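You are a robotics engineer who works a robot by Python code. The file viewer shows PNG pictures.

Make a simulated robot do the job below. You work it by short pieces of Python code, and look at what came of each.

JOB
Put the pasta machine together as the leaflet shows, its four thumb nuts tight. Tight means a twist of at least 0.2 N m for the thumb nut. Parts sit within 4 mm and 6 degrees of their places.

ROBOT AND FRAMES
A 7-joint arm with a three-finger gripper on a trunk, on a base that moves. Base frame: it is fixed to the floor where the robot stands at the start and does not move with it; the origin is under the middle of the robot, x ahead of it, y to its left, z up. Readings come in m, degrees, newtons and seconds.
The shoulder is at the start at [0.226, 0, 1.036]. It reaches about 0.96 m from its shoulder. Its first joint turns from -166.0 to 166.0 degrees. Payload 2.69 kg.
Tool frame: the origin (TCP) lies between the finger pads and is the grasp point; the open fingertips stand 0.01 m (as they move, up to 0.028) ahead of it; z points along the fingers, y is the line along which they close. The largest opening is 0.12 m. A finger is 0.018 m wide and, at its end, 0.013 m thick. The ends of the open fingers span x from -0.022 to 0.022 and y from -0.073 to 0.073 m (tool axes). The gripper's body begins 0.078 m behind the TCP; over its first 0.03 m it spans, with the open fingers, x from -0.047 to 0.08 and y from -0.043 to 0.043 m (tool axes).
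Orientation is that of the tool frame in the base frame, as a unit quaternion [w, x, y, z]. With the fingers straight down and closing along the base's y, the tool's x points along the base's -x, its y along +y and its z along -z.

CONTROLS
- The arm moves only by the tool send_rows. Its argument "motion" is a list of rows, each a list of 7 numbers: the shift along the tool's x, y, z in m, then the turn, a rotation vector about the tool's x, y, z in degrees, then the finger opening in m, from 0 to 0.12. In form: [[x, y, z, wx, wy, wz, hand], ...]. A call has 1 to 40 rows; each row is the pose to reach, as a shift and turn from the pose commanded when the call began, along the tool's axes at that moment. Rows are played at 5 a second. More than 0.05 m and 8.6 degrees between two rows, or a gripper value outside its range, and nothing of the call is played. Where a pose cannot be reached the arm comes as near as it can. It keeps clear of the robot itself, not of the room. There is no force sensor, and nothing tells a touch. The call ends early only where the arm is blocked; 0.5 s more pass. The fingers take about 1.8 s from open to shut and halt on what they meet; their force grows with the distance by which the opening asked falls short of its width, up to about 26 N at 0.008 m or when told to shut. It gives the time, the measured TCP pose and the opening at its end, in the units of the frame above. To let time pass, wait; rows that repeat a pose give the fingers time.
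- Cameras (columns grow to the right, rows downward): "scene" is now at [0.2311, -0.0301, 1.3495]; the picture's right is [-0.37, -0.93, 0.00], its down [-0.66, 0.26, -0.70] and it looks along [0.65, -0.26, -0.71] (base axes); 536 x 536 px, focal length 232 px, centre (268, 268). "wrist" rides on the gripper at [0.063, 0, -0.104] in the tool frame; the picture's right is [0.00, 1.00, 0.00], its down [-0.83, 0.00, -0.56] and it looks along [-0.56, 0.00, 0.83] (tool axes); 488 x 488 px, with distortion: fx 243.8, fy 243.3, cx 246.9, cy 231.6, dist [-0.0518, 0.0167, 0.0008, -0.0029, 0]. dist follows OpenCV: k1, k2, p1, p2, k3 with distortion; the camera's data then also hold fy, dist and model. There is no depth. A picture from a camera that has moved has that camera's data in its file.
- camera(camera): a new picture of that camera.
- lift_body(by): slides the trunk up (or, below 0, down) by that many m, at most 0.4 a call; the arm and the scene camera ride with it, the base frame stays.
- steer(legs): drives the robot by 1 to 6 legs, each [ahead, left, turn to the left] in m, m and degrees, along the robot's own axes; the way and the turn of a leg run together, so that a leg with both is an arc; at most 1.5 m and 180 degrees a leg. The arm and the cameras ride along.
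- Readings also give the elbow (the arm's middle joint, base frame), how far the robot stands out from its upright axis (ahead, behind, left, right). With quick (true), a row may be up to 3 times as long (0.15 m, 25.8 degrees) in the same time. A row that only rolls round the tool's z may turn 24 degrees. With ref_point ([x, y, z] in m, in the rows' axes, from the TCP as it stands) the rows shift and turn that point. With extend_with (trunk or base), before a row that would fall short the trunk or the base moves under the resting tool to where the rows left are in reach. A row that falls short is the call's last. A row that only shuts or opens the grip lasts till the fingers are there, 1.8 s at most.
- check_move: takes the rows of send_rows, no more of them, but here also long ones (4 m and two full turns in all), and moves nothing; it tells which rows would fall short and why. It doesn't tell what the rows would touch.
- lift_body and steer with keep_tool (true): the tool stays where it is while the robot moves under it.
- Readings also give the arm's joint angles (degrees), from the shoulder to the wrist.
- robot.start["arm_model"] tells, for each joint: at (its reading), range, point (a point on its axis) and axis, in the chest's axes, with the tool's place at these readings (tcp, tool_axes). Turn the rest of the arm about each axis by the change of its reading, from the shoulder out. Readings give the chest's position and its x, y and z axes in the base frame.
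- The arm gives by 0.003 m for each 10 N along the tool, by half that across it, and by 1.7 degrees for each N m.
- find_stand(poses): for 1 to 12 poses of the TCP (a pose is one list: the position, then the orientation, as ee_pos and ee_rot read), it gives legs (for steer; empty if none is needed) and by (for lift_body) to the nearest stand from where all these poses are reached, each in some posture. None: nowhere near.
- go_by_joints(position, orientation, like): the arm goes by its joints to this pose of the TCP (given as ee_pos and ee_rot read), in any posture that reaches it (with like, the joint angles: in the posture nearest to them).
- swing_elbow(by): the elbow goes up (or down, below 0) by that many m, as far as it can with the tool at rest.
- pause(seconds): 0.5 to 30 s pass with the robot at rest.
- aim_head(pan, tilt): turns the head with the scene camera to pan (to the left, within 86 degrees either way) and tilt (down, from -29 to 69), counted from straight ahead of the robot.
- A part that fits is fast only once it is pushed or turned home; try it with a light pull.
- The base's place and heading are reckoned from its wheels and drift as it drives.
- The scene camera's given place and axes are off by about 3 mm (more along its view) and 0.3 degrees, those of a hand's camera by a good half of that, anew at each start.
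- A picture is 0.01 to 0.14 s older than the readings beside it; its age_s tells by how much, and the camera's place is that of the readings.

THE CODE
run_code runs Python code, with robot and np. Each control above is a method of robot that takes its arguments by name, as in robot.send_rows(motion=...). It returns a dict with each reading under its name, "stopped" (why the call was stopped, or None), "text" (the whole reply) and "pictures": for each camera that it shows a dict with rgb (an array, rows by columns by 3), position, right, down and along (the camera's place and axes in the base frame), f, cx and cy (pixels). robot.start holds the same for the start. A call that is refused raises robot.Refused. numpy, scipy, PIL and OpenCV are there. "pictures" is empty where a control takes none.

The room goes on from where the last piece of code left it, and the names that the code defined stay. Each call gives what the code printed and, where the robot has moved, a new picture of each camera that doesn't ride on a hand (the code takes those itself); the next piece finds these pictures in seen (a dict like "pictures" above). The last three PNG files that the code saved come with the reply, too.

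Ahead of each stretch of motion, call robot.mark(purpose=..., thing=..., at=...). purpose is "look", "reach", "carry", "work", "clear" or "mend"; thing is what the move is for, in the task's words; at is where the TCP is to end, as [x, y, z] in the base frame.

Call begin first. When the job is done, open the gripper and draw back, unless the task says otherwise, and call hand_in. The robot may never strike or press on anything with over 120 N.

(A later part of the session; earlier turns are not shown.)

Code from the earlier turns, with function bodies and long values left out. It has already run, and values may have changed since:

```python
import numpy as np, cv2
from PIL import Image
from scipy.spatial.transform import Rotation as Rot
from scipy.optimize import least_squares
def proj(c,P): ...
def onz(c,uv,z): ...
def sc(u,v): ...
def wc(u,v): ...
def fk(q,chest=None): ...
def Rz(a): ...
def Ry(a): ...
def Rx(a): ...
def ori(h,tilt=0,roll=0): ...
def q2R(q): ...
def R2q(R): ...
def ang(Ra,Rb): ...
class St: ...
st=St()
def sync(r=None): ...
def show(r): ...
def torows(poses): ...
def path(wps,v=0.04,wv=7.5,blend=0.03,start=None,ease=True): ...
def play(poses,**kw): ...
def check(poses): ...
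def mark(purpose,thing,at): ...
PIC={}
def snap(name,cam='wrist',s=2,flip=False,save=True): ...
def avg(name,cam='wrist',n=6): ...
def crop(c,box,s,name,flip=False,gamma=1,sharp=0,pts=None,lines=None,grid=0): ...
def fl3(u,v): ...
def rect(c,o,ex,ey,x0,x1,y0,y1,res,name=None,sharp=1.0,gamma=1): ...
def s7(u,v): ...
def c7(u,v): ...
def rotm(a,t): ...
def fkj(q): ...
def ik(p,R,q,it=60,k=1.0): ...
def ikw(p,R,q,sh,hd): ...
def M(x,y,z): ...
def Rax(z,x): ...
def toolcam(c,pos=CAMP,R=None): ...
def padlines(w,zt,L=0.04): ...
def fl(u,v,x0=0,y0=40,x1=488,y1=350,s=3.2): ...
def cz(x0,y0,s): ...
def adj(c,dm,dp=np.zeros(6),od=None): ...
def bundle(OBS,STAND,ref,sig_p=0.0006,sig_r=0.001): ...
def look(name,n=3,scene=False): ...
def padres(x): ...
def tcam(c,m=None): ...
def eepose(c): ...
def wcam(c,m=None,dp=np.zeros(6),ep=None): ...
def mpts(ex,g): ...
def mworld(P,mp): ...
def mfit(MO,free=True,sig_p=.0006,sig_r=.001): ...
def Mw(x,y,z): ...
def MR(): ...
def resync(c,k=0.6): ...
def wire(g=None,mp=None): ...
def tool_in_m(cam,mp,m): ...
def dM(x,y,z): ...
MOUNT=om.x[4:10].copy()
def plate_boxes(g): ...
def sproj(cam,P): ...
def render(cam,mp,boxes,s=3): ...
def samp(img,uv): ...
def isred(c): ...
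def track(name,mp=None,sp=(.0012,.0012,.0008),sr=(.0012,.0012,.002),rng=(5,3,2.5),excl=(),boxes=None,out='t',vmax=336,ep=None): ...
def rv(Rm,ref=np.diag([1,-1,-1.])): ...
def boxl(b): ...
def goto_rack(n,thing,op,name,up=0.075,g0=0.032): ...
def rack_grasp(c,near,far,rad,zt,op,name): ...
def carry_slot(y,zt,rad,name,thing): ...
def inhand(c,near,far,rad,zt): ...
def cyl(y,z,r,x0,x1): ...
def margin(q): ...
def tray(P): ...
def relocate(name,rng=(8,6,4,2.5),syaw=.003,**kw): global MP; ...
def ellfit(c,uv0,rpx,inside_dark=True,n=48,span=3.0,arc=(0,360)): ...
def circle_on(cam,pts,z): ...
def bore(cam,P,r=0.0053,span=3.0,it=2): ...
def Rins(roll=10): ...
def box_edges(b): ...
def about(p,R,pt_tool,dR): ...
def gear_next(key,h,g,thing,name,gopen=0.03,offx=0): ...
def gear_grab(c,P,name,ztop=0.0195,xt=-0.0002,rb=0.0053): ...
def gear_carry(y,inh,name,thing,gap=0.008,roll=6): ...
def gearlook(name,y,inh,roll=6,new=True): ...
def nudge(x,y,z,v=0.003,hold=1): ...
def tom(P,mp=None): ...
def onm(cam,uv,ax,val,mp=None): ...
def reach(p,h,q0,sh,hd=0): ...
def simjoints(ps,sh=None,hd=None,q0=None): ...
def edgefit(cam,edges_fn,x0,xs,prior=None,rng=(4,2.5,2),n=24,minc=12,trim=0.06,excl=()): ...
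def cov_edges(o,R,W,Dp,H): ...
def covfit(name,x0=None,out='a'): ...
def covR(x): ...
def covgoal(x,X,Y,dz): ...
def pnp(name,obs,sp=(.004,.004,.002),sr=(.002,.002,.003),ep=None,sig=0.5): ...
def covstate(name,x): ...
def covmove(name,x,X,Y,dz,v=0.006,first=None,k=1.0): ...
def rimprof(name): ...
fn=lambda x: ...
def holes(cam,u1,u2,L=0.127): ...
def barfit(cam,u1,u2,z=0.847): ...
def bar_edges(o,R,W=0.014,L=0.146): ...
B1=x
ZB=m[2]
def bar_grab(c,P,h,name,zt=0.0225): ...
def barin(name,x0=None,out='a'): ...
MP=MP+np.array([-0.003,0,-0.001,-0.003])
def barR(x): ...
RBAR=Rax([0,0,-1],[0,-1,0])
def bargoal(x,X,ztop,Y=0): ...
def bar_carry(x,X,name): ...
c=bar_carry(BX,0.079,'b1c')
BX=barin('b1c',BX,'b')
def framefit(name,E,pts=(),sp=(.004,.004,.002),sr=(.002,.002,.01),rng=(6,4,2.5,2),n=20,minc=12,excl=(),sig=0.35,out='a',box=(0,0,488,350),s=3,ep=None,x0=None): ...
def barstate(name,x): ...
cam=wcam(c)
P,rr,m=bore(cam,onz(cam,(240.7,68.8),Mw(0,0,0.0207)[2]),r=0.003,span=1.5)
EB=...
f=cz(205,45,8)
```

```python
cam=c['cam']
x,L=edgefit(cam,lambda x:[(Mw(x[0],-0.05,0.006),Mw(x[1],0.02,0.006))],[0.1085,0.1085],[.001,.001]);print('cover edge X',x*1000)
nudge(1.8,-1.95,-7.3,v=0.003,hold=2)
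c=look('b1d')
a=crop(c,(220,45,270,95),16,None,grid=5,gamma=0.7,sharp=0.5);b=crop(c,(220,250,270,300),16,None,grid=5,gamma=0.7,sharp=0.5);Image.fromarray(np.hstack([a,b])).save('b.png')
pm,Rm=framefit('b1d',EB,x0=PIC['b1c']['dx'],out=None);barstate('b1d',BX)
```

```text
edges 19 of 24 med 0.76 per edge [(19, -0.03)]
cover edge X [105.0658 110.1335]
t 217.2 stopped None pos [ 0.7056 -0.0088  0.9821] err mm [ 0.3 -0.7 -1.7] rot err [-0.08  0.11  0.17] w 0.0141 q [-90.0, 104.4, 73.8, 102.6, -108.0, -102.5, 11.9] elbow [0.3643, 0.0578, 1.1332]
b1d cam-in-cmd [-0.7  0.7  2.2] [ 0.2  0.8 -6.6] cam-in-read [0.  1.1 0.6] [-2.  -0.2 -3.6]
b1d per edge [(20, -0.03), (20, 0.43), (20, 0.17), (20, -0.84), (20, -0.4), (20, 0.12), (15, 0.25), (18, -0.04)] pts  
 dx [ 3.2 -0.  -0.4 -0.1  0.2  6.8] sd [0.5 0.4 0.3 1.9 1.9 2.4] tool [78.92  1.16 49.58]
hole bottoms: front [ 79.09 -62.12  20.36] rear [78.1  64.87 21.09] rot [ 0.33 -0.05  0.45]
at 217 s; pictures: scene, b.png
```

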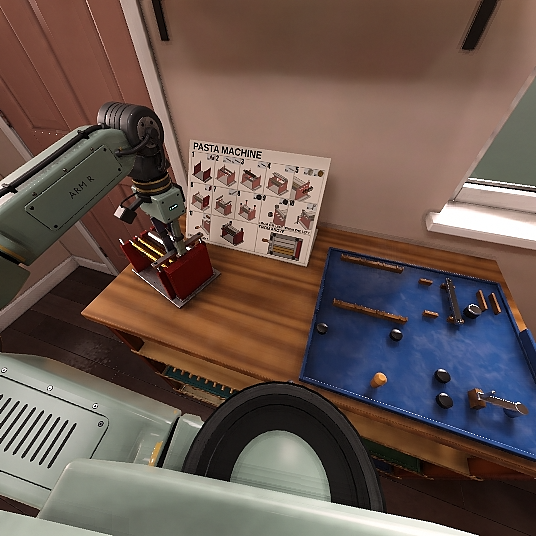

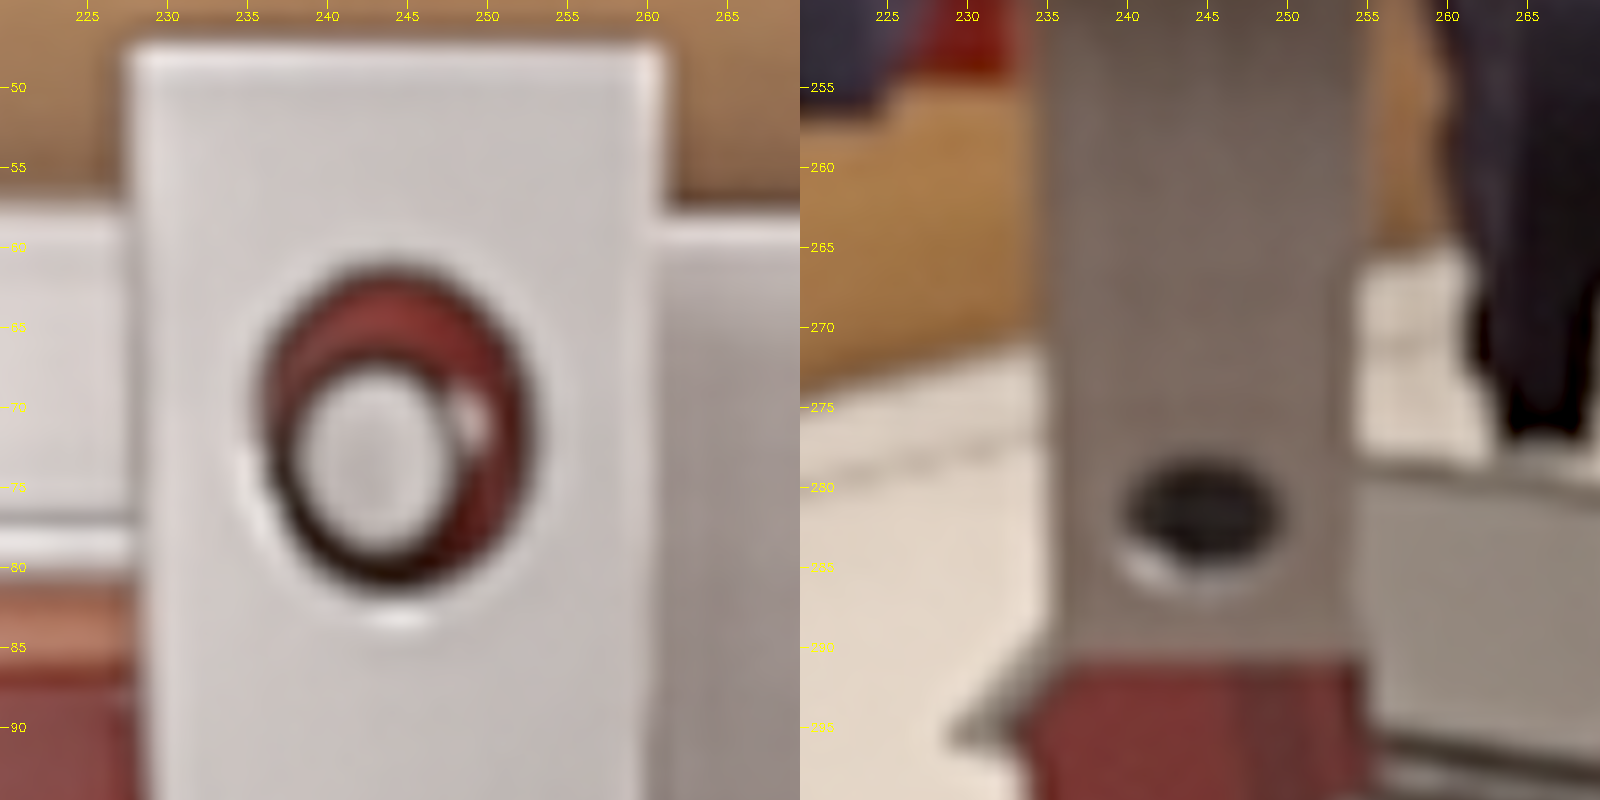

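```python
def linedir(cam,A,B,free,**kw):
    A=np.array(A)*.001;B=np.array(B)*.001;e=np.eye(3)[free]
    x,L=edgefit(cam,lambda x:[(Mw(*(A+e*x[0])),Mw(*(B+e*x[1])))],[0,0],[.001,.001],n=40,trim=0.02,**kw);d=B-A;yaw=(x[1]-x[0])/(d[0] if free==1 else -d[1]);print('   off',x*1000,'yaw',round(np.degrees(yaw),2));return np.degrees(yaw)
for k in('b1c','b1d'):
    cc=PIC[k];cam=cc['cam'];print(k,'bar yaw in this fit');barstate(k,BX)
    linedir(cam,(-70,-75,-106),(115,-75,-106),1,excl=[(222,40,266,70)],rng=(2,1.5))
    linedir(cam,(-50,38+8.5,-16.3+9.5),(15,38+8.5,-16.3+9.5),1,rng=(3,2))
    linedir(cam,(108.5,-53,5.5),(108.5,5,5.5),0,rng=(3,2))
x=barin('b1d',BX,None)
```

```text
b1c bar yaw in this fit
hole bottoms: front [ 77.13 -61.57  30.  ] rear [77.34 65.42 31.02] rot [ 0.46 -0.13 -0.09]
edges 31 of 40 med 0.15 per edge [(31, -0.04)]
   off [-0.1357 -1.0467] yaw -0.28
edges 36 of 40 med 0.01 per edge [(36, 0.0)]
   off [2.2115 2.4908] yaw 0.25
edges 32 of 40 med 0.18 per edge [(32, 0.01)]
   off [-1.297  -1.0303] yaw -0.26
b1d bar yaw in this fit
hole bottoms: front [ 79.09 -62.12  20.36] rear [78.1  64.87 21.09] rot [ 0.33 -0.05  0.45]
edges 31 of 40 med 0.18 per edge [(31, -0.03)]
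   off [-0.2952  0.3982] yaw 0.21
edges 35 of 40 med 0.11 per edge [(35, -0.01)]
   off [1.9631 1.4809] yaw -0.43
edges 28 of 40 med 0.38 per edge [(28, 0.01)]
   off [-2.6148  0.9358] yaw -3.51
edges 144 of 144 med 0.19 per edge [(24, -0.04), (24, -0.0), (24, -0.36), (24, 0.35), (24, -0.02), (24, -0.02)]
bar in tool [-0.313   0.4617 23.0578] [-0.1471 -0.9261  0.274 ]
at 217 s; pictures: none, as the robot has not moved
```

```python
hf_t=BX[:3]+barR(BX)@np.array([0.0635,0,0.006])
p1,R1=about(st.p,st.R,hf_t,Rz(-0.2));p1=p1+dM(0.0004,0.0005,0)
ps=path([(p1+[0,0,-0.0005],R1,None,0.001),(p1+[0,0,-0.008],R1,None,0.002)],blend=0.0003);r=play(ps+ps[-1:])
c=look('b1e')
a=crop(c,(220,45,270,95),16,None,grid=5,gamma=0.7,sharp=0.5);b=crop(c,(220,250,270,300),16,None,grid=5,gamma=0.7,sharp=0.5);Image.fromarray(np.hstack([a,b])).save('b.png')
x=barin('b1e',BX,None)
```

```text
t 219.0 stopped None pos [ 0.706  -0.008   0.9756] err mm [ 0.6  0.9 -0.2] rot err [ 0.08 -0.17 -0.22] w 0.0141 q [-90.1, 103.6, 74.3, 103.3, -107.2, -102.0, 12.1] elbow [0.3645, 0.0592, 1.1264]
b1e cam-in-cmd [-0.5  0.1  1.9] [ 0.3 -0.1 -3.4] cam-in-read [-0.7 -1.   1.6] [ 3.   1.8 -7.1]
edges 140 of 144 med 0.21 per edge [(24, 0.0), (24, -0.0), (24, -0.19), (22, 0.39), (24, -0.03), (22, -0.02)]
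bar in tool [-0.3519  0.4675 22.8317] [-0.2513 -0.7119  0.2288]
at 219 s; pictures: scene, b.png
```

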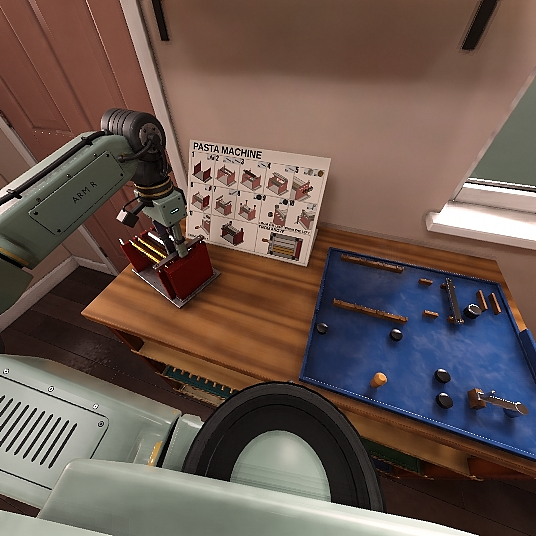

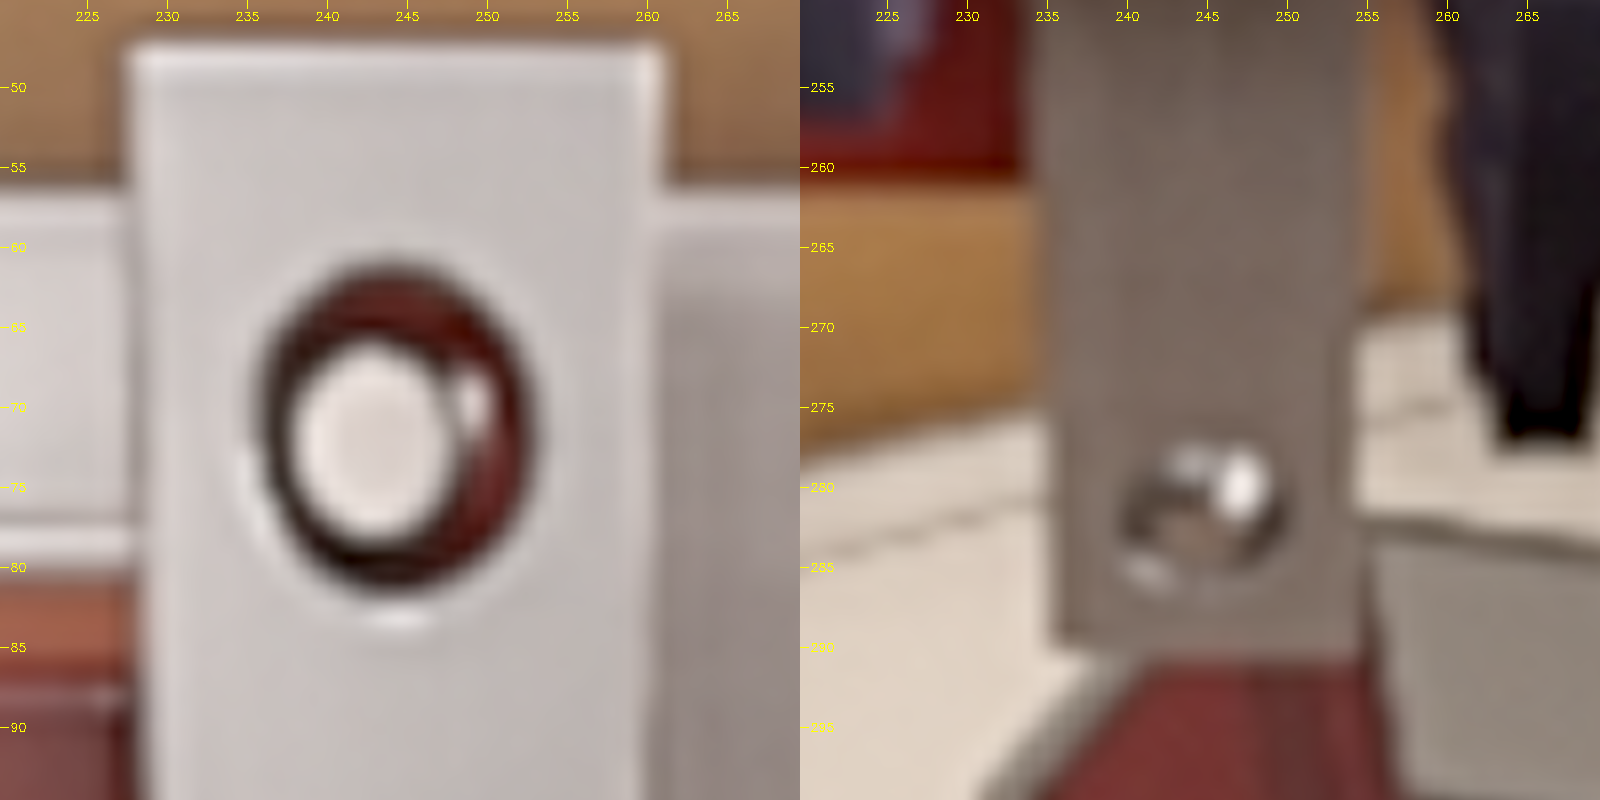

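```python
ps=path([(st.p+[0,0,-0.0062],None,None,0.0025)]);pe=ps[-1][0]
r=play(ps+ps[-1:]+[(pe,st.R,0.024)]*2)
c=look('b1f')
a=crop(c,(200,35,290,135),9,None,grid=5,gamma=0.7,sharp=0.5);b=crop(c,(200,210,290,310),9,None,grid=5,gamma=0.7,sharp=0.5);Image.fromarray(np.hstack([a,b])).save('b.png')
```

```text
t 220.7 stopped None pos [ 0.7073 -0.0081  0.9698] err mm [1.9 0.8 0.2] rot err [-0.06 -0.25 -0.22] w 0.0237 q [-90.1, 103.1, 74.5, 103.5, -106.8, -101.8, 12.0] elbow [0.3638, 0.0621, 1.1251]
b1f cam-in-cmd [-0.1  0.1  0.4] [-0.5 -2.4 -1. ] cam-in-read [ 0.7 -1.7  0.3] [ 0.7  1.9 -4.8]
at 221 s; pictures: scene, b.png
```

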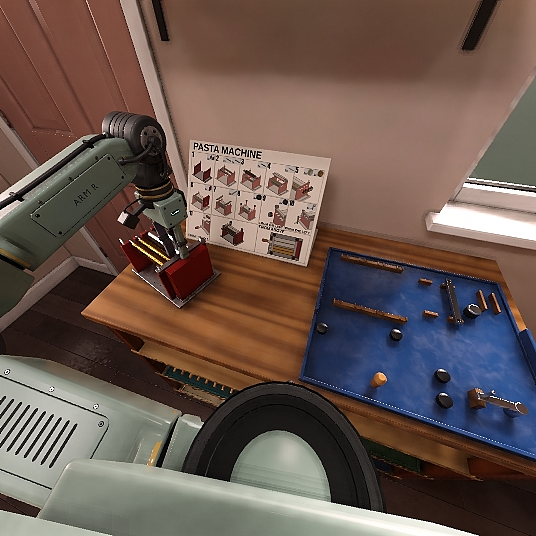

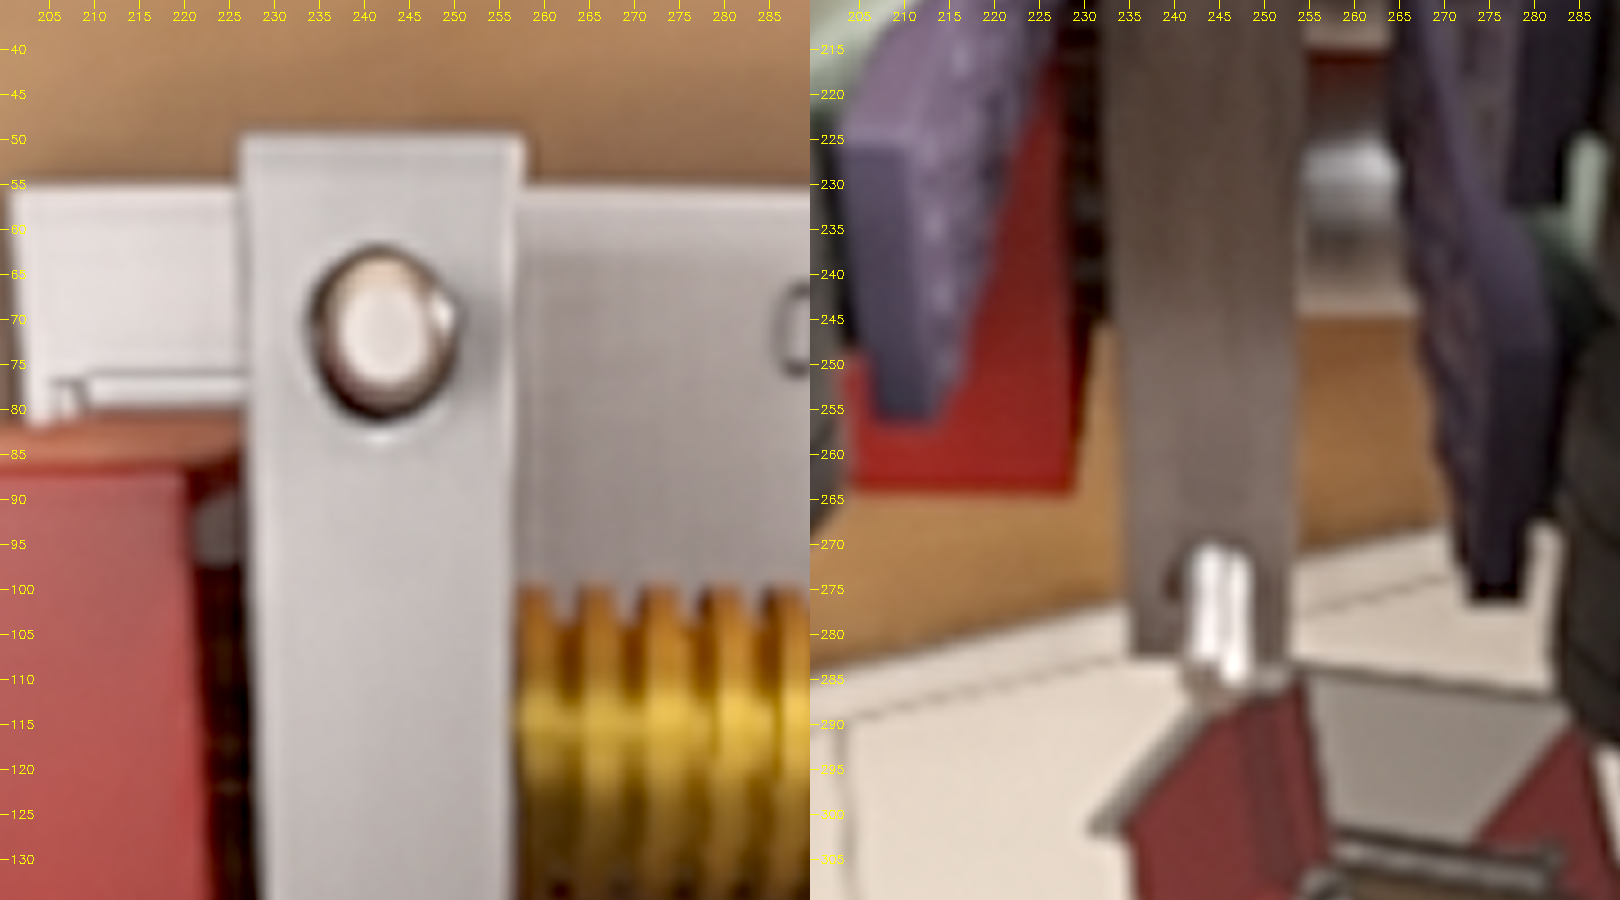

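```python
mark('clear','clamp bar',st.p+[0,0,0.04])
ps=path([(st.p+[0,0,0.04],None,0.03,0.015)]);r=play(ps)
c=look('b1g')
pm,Rm=framefit('b1g',EB,[],out=None,x0=PIC['b1c']['dx'],sr=(.002,.002,.005));cam=c['cam']
fn=lambda x:bar_edges(Mw(x[0],x[1],x[2]),MR()@Rz(90+x[3])@Ry(x[4]),0.0142,0.146)
x,L=edgefit(cam,fn,[0.079,0,0.006,0,0],[.001]*3+[1,1],prior=[.003,.003,.01,1,3]);print('bar',x[:3]*1000,x[3:])
crop(cam,(160,40,330,280),5,'a',grid=10,gamma=0.7,lines=L+[mworld([[0.0868,-0.057,0.006],[0.0868,0.057,0.006]],MP),mworld([[0.1086,-0.057,0.006],[0.1086,0.057,0.006]],MP)])
```

```text
t 222.1 stopped None pos [ 0.7053 -0.0097  1.0077] err mm [-0.1 -0.8 -1.9] rot err [-0.06 -0.25 -0.22] w 0.0297 q [-89.5, 106.0, 71.7, 100.6, -109.7, -104.5, 12.8] elbow [0.3632, 0.0529, 1.1471]
b1g cam-in-cmd [-1.   0.1  2.1] [ 0.8 -1.6 -0.6] cam-in-read [-1.1  0.7 -0.1] [ 2.   2.7 -4.4]
b1g per edge [(20, -0.15), (20, 0.41), (20, 0.12), (20, -0.7), (20, -0.4), (20, 0.03), (18, 0.21), (17, 0.09)] pts  
 dx [ 2.4  0.2  0.4 -0.2 -0.1  5.9] sd [0.5 0.4 0.4 1.9 1.9 2.3] tool [80.34  1.06 76.19]
edges 87 of 96 med 0.19 per edge [(24, -0.0), (22, 0.02), (24, 0.13), (17, -0.12)]
bar [80.1099  1.7382  6.2089] [ 0.2049 -0.4304]
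at 222 s; pictures: scene, a.png
```

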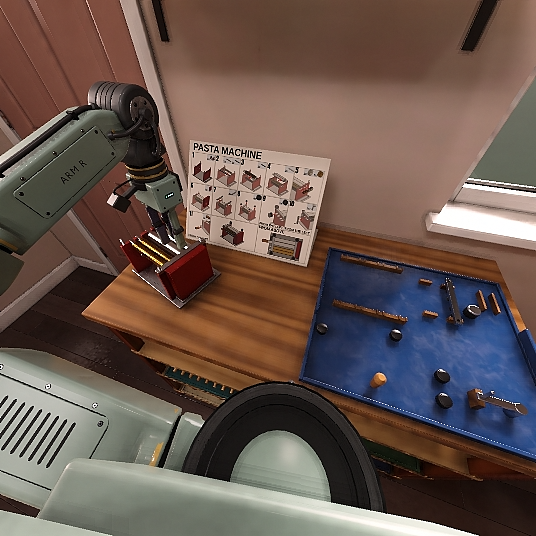

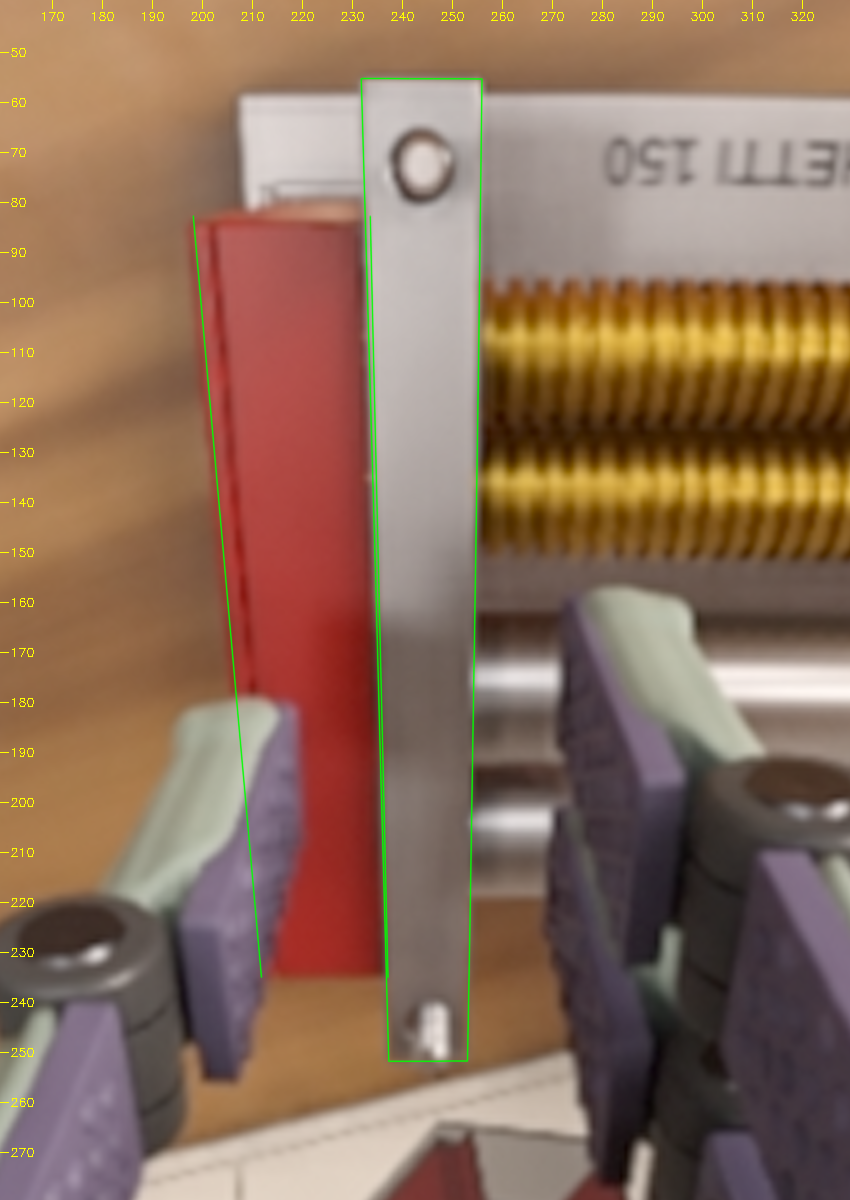

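```python
cam=wcam(PIC['b1a']);a,b=onz(cam,(159.3,73),ZB),onz(cam,(159.3,73),ZB)+np.array([np.cos(np.radians(-10.1)),np.sin(np.radians(-10.1)),0])*0.127;m2=(a+b)/2;print(m2)
tgt=np.r_[m2[:2],0.90];mark('reach','clamp bar',np.r_[m2[:2],0.869])
ps=path([(st.p+dM(0.08,0,0.0),None,0.03,0.04),(tgt+[0,0.03,0.05],ori(-10.1),0.028,0.045),(tgt,None,0.028,0.02)],blend=0.04);print(len(ps))
r=check(ps)
if 'every row is in reach' in r['text']:
    r=play(ps+ps[-1:]);c=look('b2a');cam=wcam(c)
    x,L=edgefit(cam,lambda x:bar_edges(np.array([x[0],x[1],x[3]]),Rz(x[2]),0.0142,0.146),[m2[0],m2[1],-10,ZB],[.001,.001,1,.001],rng=(5,3,2));print(x);B2=x
    crop(cam,(130,30,360,290),4,'a',grid=10,gamma=0.9,lines=L)
```

```text
[ 0.7389 -0.6968  0.8462]
19
every row is in reach
t 226.5 stopped None pos [ 0.7397 -0.6964  0.8989] err mm [ 0.8  0.4 -1.1] rot err [-0.33  0.14  0.12] w 0.0284 q [2.8, 104.2, 90.9, 83.2, -104.3, -90.5, -75.7] elbow [0.6795, -0.3378, 1.1235]
b2a cam-in-cmd [-0.9  0.4  1. ] [ 5.3 -0.5 -6.9] cam-in-read [-0.  -0.7 -0. ] [-0.9 -2.  -4.8]
edges 96 of 96 med 0.04 per edge [(24, -0.05), (24, 0.02), (24, 0.0), (24, 0.0)]
[  0.7405  -0.6961 -10.0909   0.8454]
at 227 s; pictures: scene, a.png
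```

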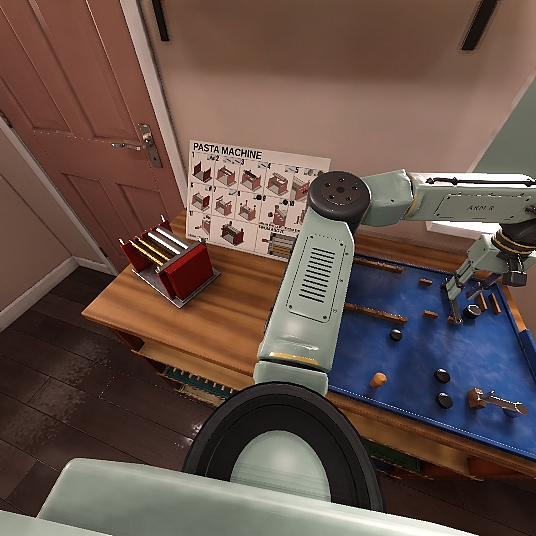

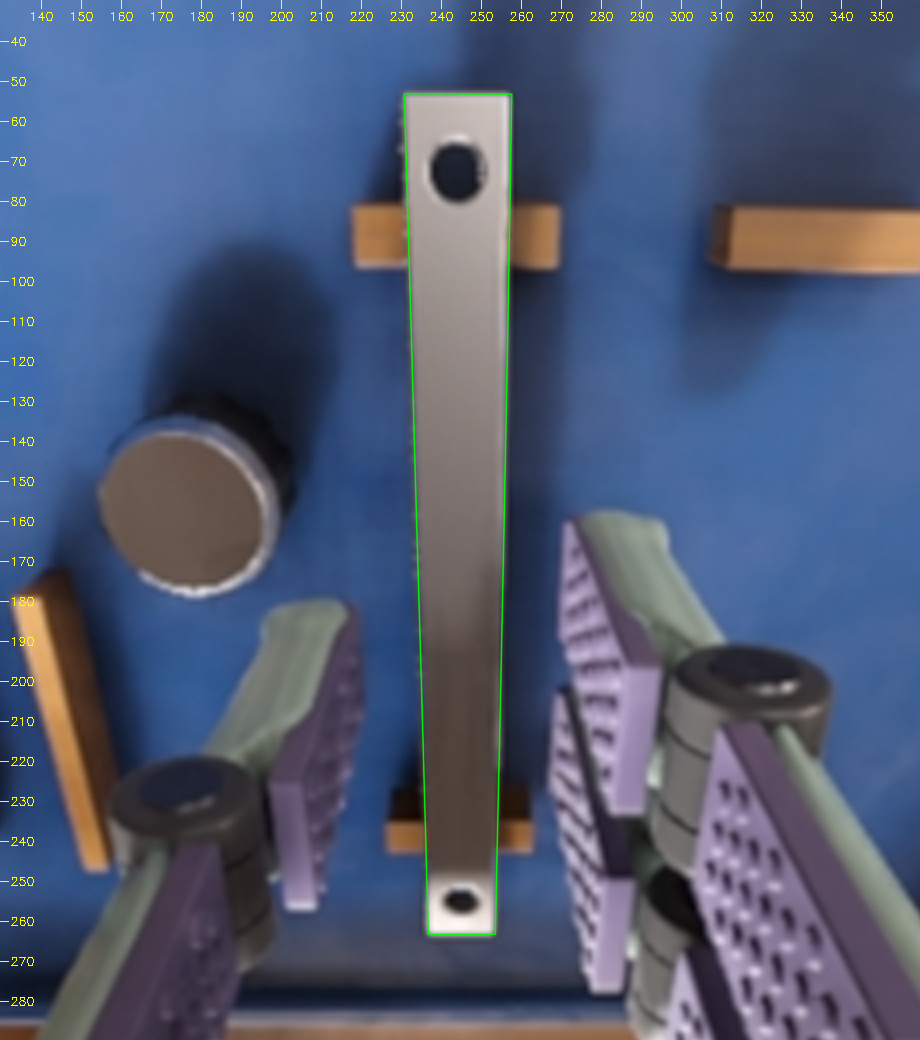

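```python
c=bar_grab(c,np.array([B2[0],B2[1],B2[3]]),B2[2],'b2b',zt=0.0228);BX2=barin('b2b')
```

```text
move [-0.7393 -0.2974 30.8336]
t 228.2 stopped None pos [ 0.7418 -0.6959  0.8691] err mm [ 2.3  1.7 -0.1] rot err [0.14 0.25 0.17] w 0.0139 q [3.0, 101.7, 92.5, 83.8, -102.0, -89.1, -76.1] elbow [0.677, -0.3391, 1.1062]
b2b cam-in-cmd [-0.5 -0.3 -0.3] [ 0.5  3.9 -5.5] cam-in-read [ 2.  -2.  -0.1] [ 2.  -0.8 -2.6]
edges 144 of 144 med 0.13 per edge [(24, -0.04), (24, 0.01), (24, -0.14), (24, 0.06), (24, -0.01), (24, -0.02)]
bar in tool [ 0.0861  0.6367 23.0551] [ 0.0294 -0.4311  0.2921]
at 228 s; pictures: scene, a.png
```

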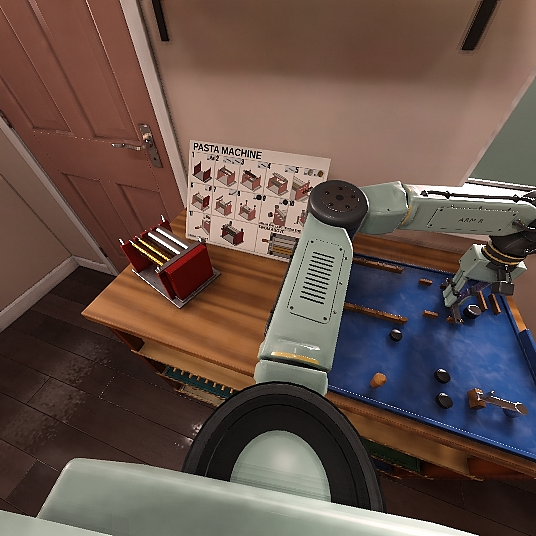

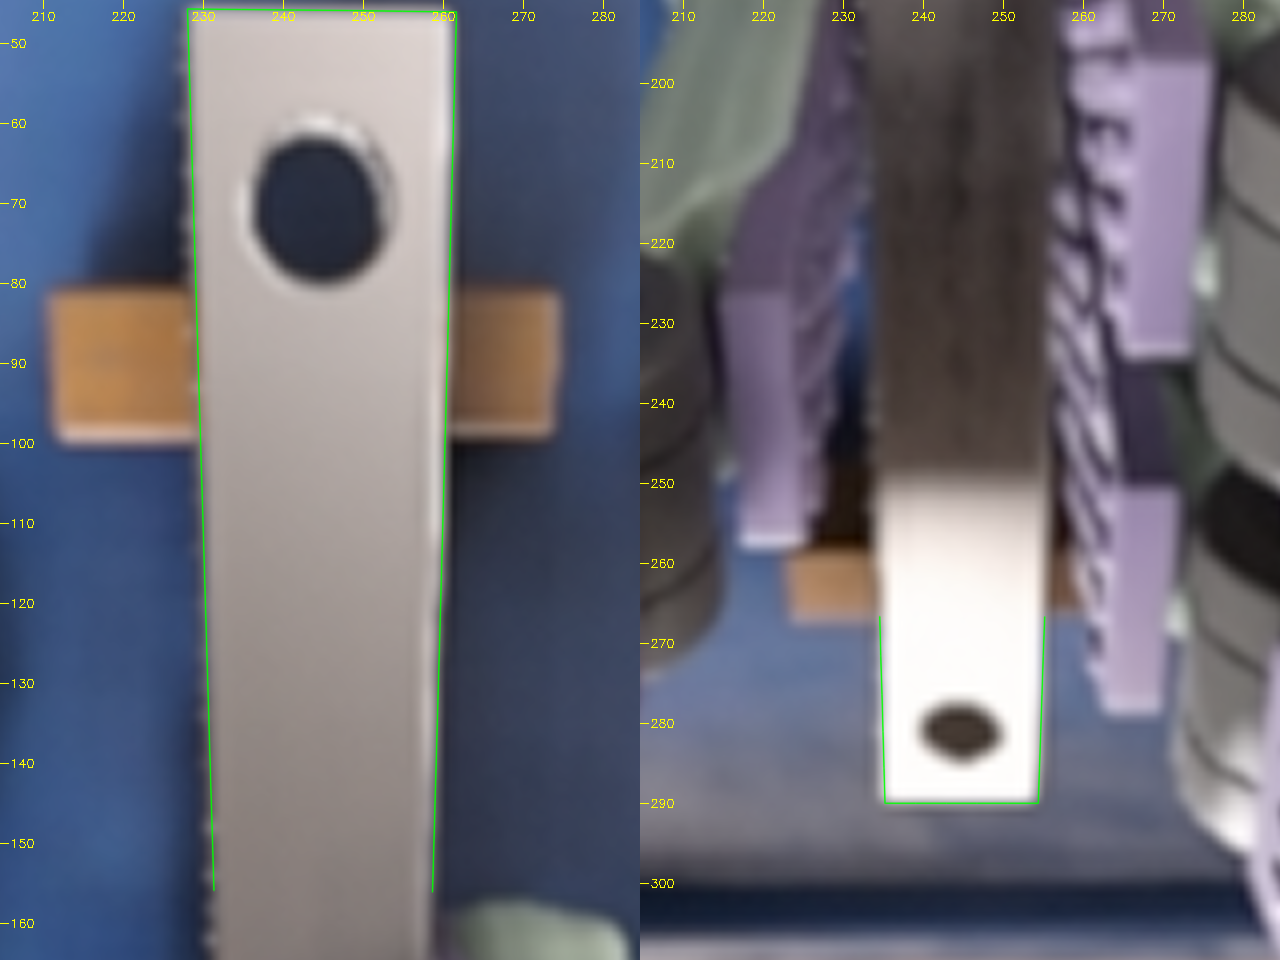

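```python
cm=PIC['b1e'];o_=cm['cmd_p']+cm['cmd_R']@BX[:3];yaw=MP[3]+np.radians(-0.15)
MP=np.r_[(o_-Rz(np.degrees(yaw))@np.array([0.079,0,0]))[:2],MP[2],yaw];print(MP,np.degrees(yaw),o_[2]-MP[2])
def bar_carry(x,X,name,zt=0.033):
    pm,Rm=bargoal(x,X,zt);Rt=MR()@Rm;tgt=Mw(*pm);p0=st.p.copy()
    mark('carry','clamp bar',Mw(*bargoal(x,X,0.006)[0]))
    ps=path([(p0+[0,0,0.03],None,None,0.015),(p0+[-0.02,0.10,0.125],None,None,0.04),(tgt+dM(0.19,0,0.025),None,None,0.045),(tgt+dM(0.05,0,0.02),Rt,None,0.04),(tgt+dM(0.008,0,0.012),Rt,None,0.02),(tgt,Rt,None,0.008)],blend=0.03)
    ps=path([(p0+[0,0,0.03],None,None,0.015),(p0+[-0.02,0.10,0.125],None,None,0.04),(tgt+dM(0.22,0,0.025),Rt,None,0.045),(tgt+dM(0.05,0,0.02),Rt,None,0.04),(tgt+dM(0.008,0,0.012),Rt,None,0.02),(tgt,Rt,None,0.008)],blend=0.03);print(len(ps))
    r=check(ps)
    if 'every row is in reach' in r['text']:
        r=play(ps+ps[-1:]*2);return look(name)
c=bar_carry(BX2,-0.079,'b2c');BX2=barin('b2c',BX2,'b')
crop(wcam(c),(0,0,488,350),3,'a',grid=20,gamma=0.7,lines=wire())
```

```text
[ 0.7437  0.0606  0.932  -2.0723] -118.73229404600248 0.02099274431817766
27
every row is in reach
t 234.1 stopped None pos [0.782  0.1306 0.9857] err mm [ 0.4  1.4 -2.3] rot err [-0.06  0.3   0.42] w 0.0139 q [-76.2, 105.2, 82.5, 65.0, -100.7, -103.5, 37.4] elbow [0.4451, 0.0385, 1.1344]
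b2c cam-in-cmd [0.8 1.5 2.2] [  1.1   3.  -10.4] cam-in-read [0.9 0.2 0.1] [-2.4 -1.1 -3.1]
edges 140 of 144 med 0.18 per edge [(24, 0.02), (23, -0.04), (21, -0.36), (24, 0.21), (24, -0.01), (24, -0.02)]
bar in tool [ 0.0067  0.425  23.5339] [-0.0194 -0.0727  0.3195]
at 234 s; pictures: scene, b.png, a.png
```

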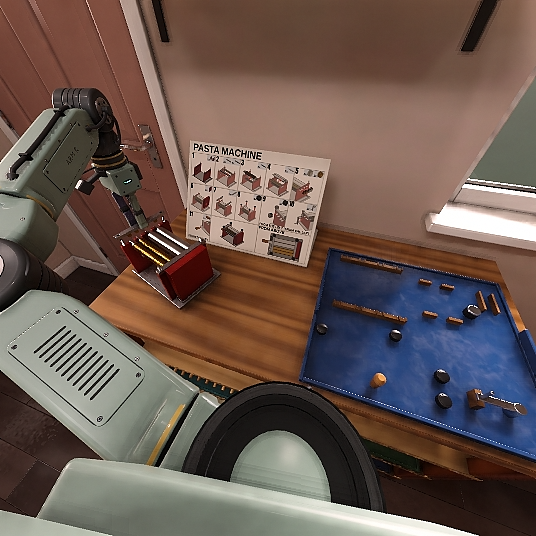

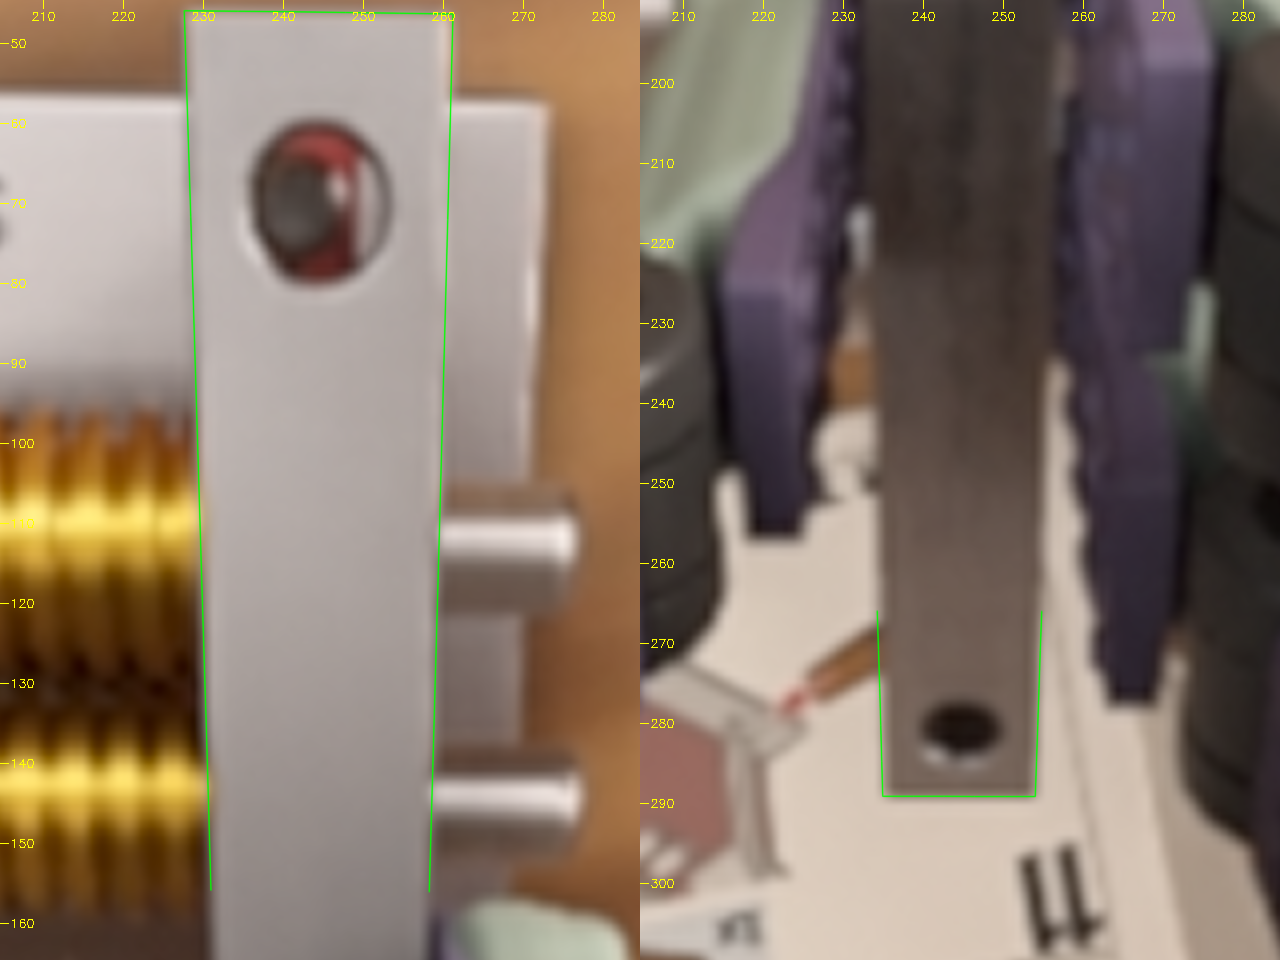

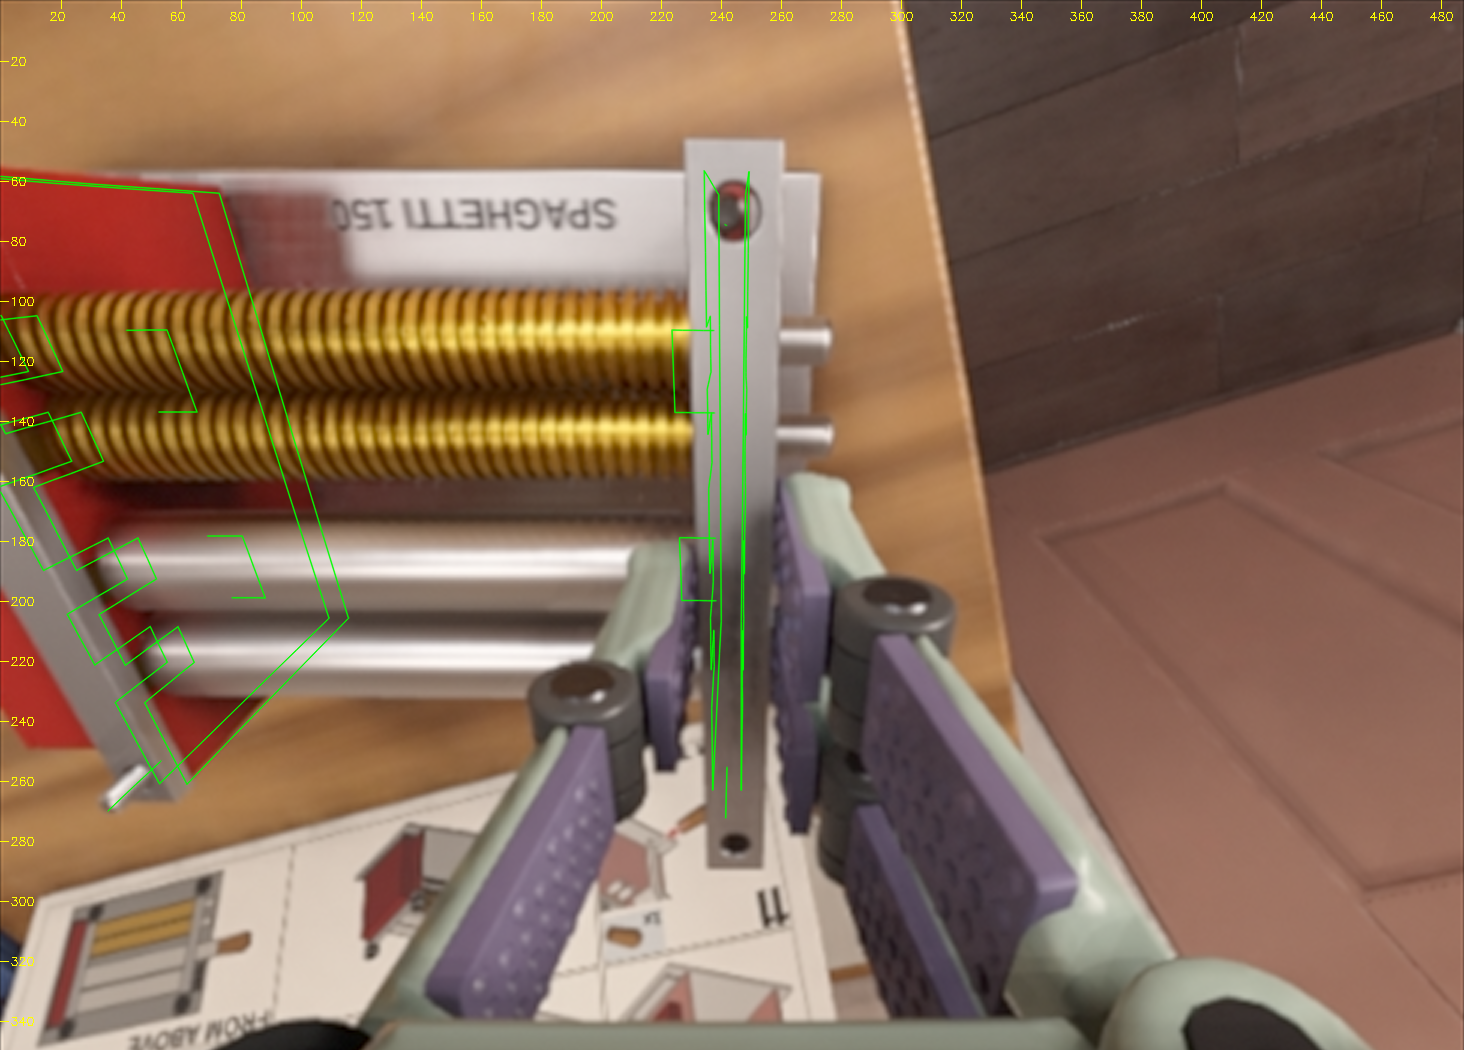

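```python
f=cz(205,45,8)
EL=[((-70,-75,-106),(70,-75,-106)),((-102,-75,-106),(-102,-50,-106)),((75,-72,-100),(75,-72,-55)),((75,72,-45),(75,72,-3)),((86,0,6),(86,72,6))]
pm,Rm=framefit('b2c',EL,[((-79,-63.5,20.7),f(302,205)),((79,63.5,20.7),(36.7,266.3))],excl=[(222,40,266,70)]);barstate('b2c',BX2)
cam=c['cam']
linedir(cam,(-100,-75,-106),(70,-75,-106),1,excl=[(222,40,266,70)],rng=(2,1.5))
linedir(cam,(-20,38+8.5,-16.3+9.5),(60,38+8.5,-16.3+9.5),1,rng=(3,2))
pm,Rm=framefit('b1e',EB,[((79,-63.5,20.7),(242.9,72.3)),((79,63.5,20.7),(244.5,282))],out=None);barstate('b1e',BX);cam=PIC['b1e']['cam']
linedir(cam,(-70,-75,-106),(115,-75,-106),1,excl=[(222,40,266,70)],rng=(2,1.5))
linedir(cam,(-50,38+8.5,-16.3+9.5),(15,38+8.5,-16.3+9.5),1,rng=(3,2))
```

```text
b2c per edge [(19, -0.71), (4, 1.18), (20, 0.34), (20, 0.29), (1, 1.6)] pts [[0.0, -0.1], [0.2, 0.3]] 
 dx [ 1.3 -1.3  1.6 -1.1 -0.2 -0.4] sd [0.1 0.2 0.4 1.8 1.7 1.1] tool [-80.06   1.17  55.37]
hole bottoms: front [-80.08 -62.63  26.4 ] rear [-80.72  64.36  25.27] rot [-0.51 -0.14  0.29]
edges 30 of 40 med 0.33 per edge [(30, -0.08)]
   off [-1.3257 -0.4236] yaw 0.3
edges 40 of 40 med 0.02 per edge [(40, 0.01)]
   off [2.2066 2.7079] yaw 0.36
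b1e per edge [(20, -0.52), (20, 1.2), (20, 0.07), (20, -0.36), (19, -0.29), (20, 0.42), None, (20, 0.4)] pts [[0.0, -0.4], [0.4, 0.6]] 
 dx [-0.5 -0.9 -1.2 -4.9  0.2 -3.2] sd [0.1 0.1 0.3 1.3 1.5 1.1] tool [79.19  0.1  41.64]
hole bottoms: front [ 78.41 -63.05  12.16] rear [79.42 63.94 13.42] rot [ 0.57 -0.15 -0.46]
edges 31 of 40 med 0.12 per edge [(31, 0.0)]
   off [-0.3598 -0.2788] yaw 0.03
edges 34 of 40 med 0.05 per edge [(34, -0.02)]
   off [1.2102 1.1805] yaw -0.03
at 234 s; pictures: a.png
```

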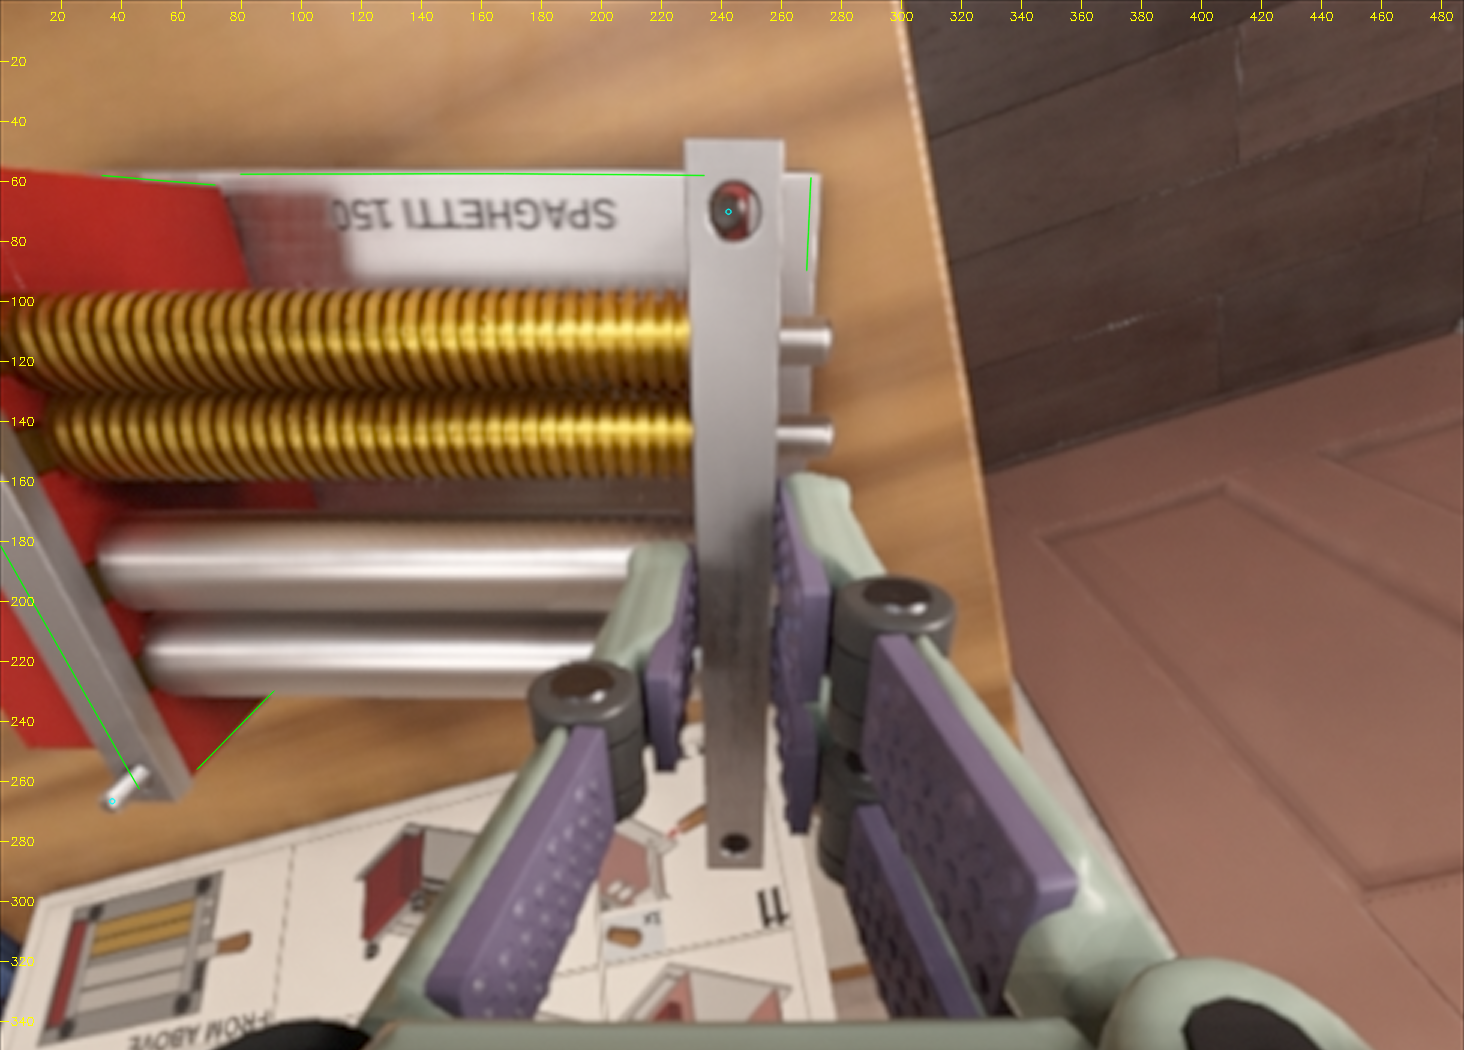

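```python
nudge(1.1,-0.1,-3.5,v=0.002,hold=1)
def holeview(name):
    c=look(name);a=crop(c,(220,45,270,95),14,None,grid=5,gamma=0.7,sharp=0.5);b=crop(c,(220,250,270,300),14,None,grid=5,gamma=0.7,sharp=0.5);Image.fromarray(np.hstack([a,b])).save('b.png');return c
c=holeview('b2d')
```

```text
t 235.2 stopped None pos [0.7831 0.1282 0.9834] err mm [ 2.1 -0.  -1.1] rot err [-0.01  0.05 -0.27] w 0.0139 q [-76.5, 104.9, 82.4, 65.9, -100.5, -103.3, 37.4] elbow [0.4443, 0.0412, 1.1302]
b2d cam-in-cmd [-1.1  0.6  2.2] [ 2.4  2.9 -0. ] cam-in-read [ 0.8 -0.8  1.1] [ 1.9  2.2 -4.8]
at 235 s; pictures: scene, b.png
```

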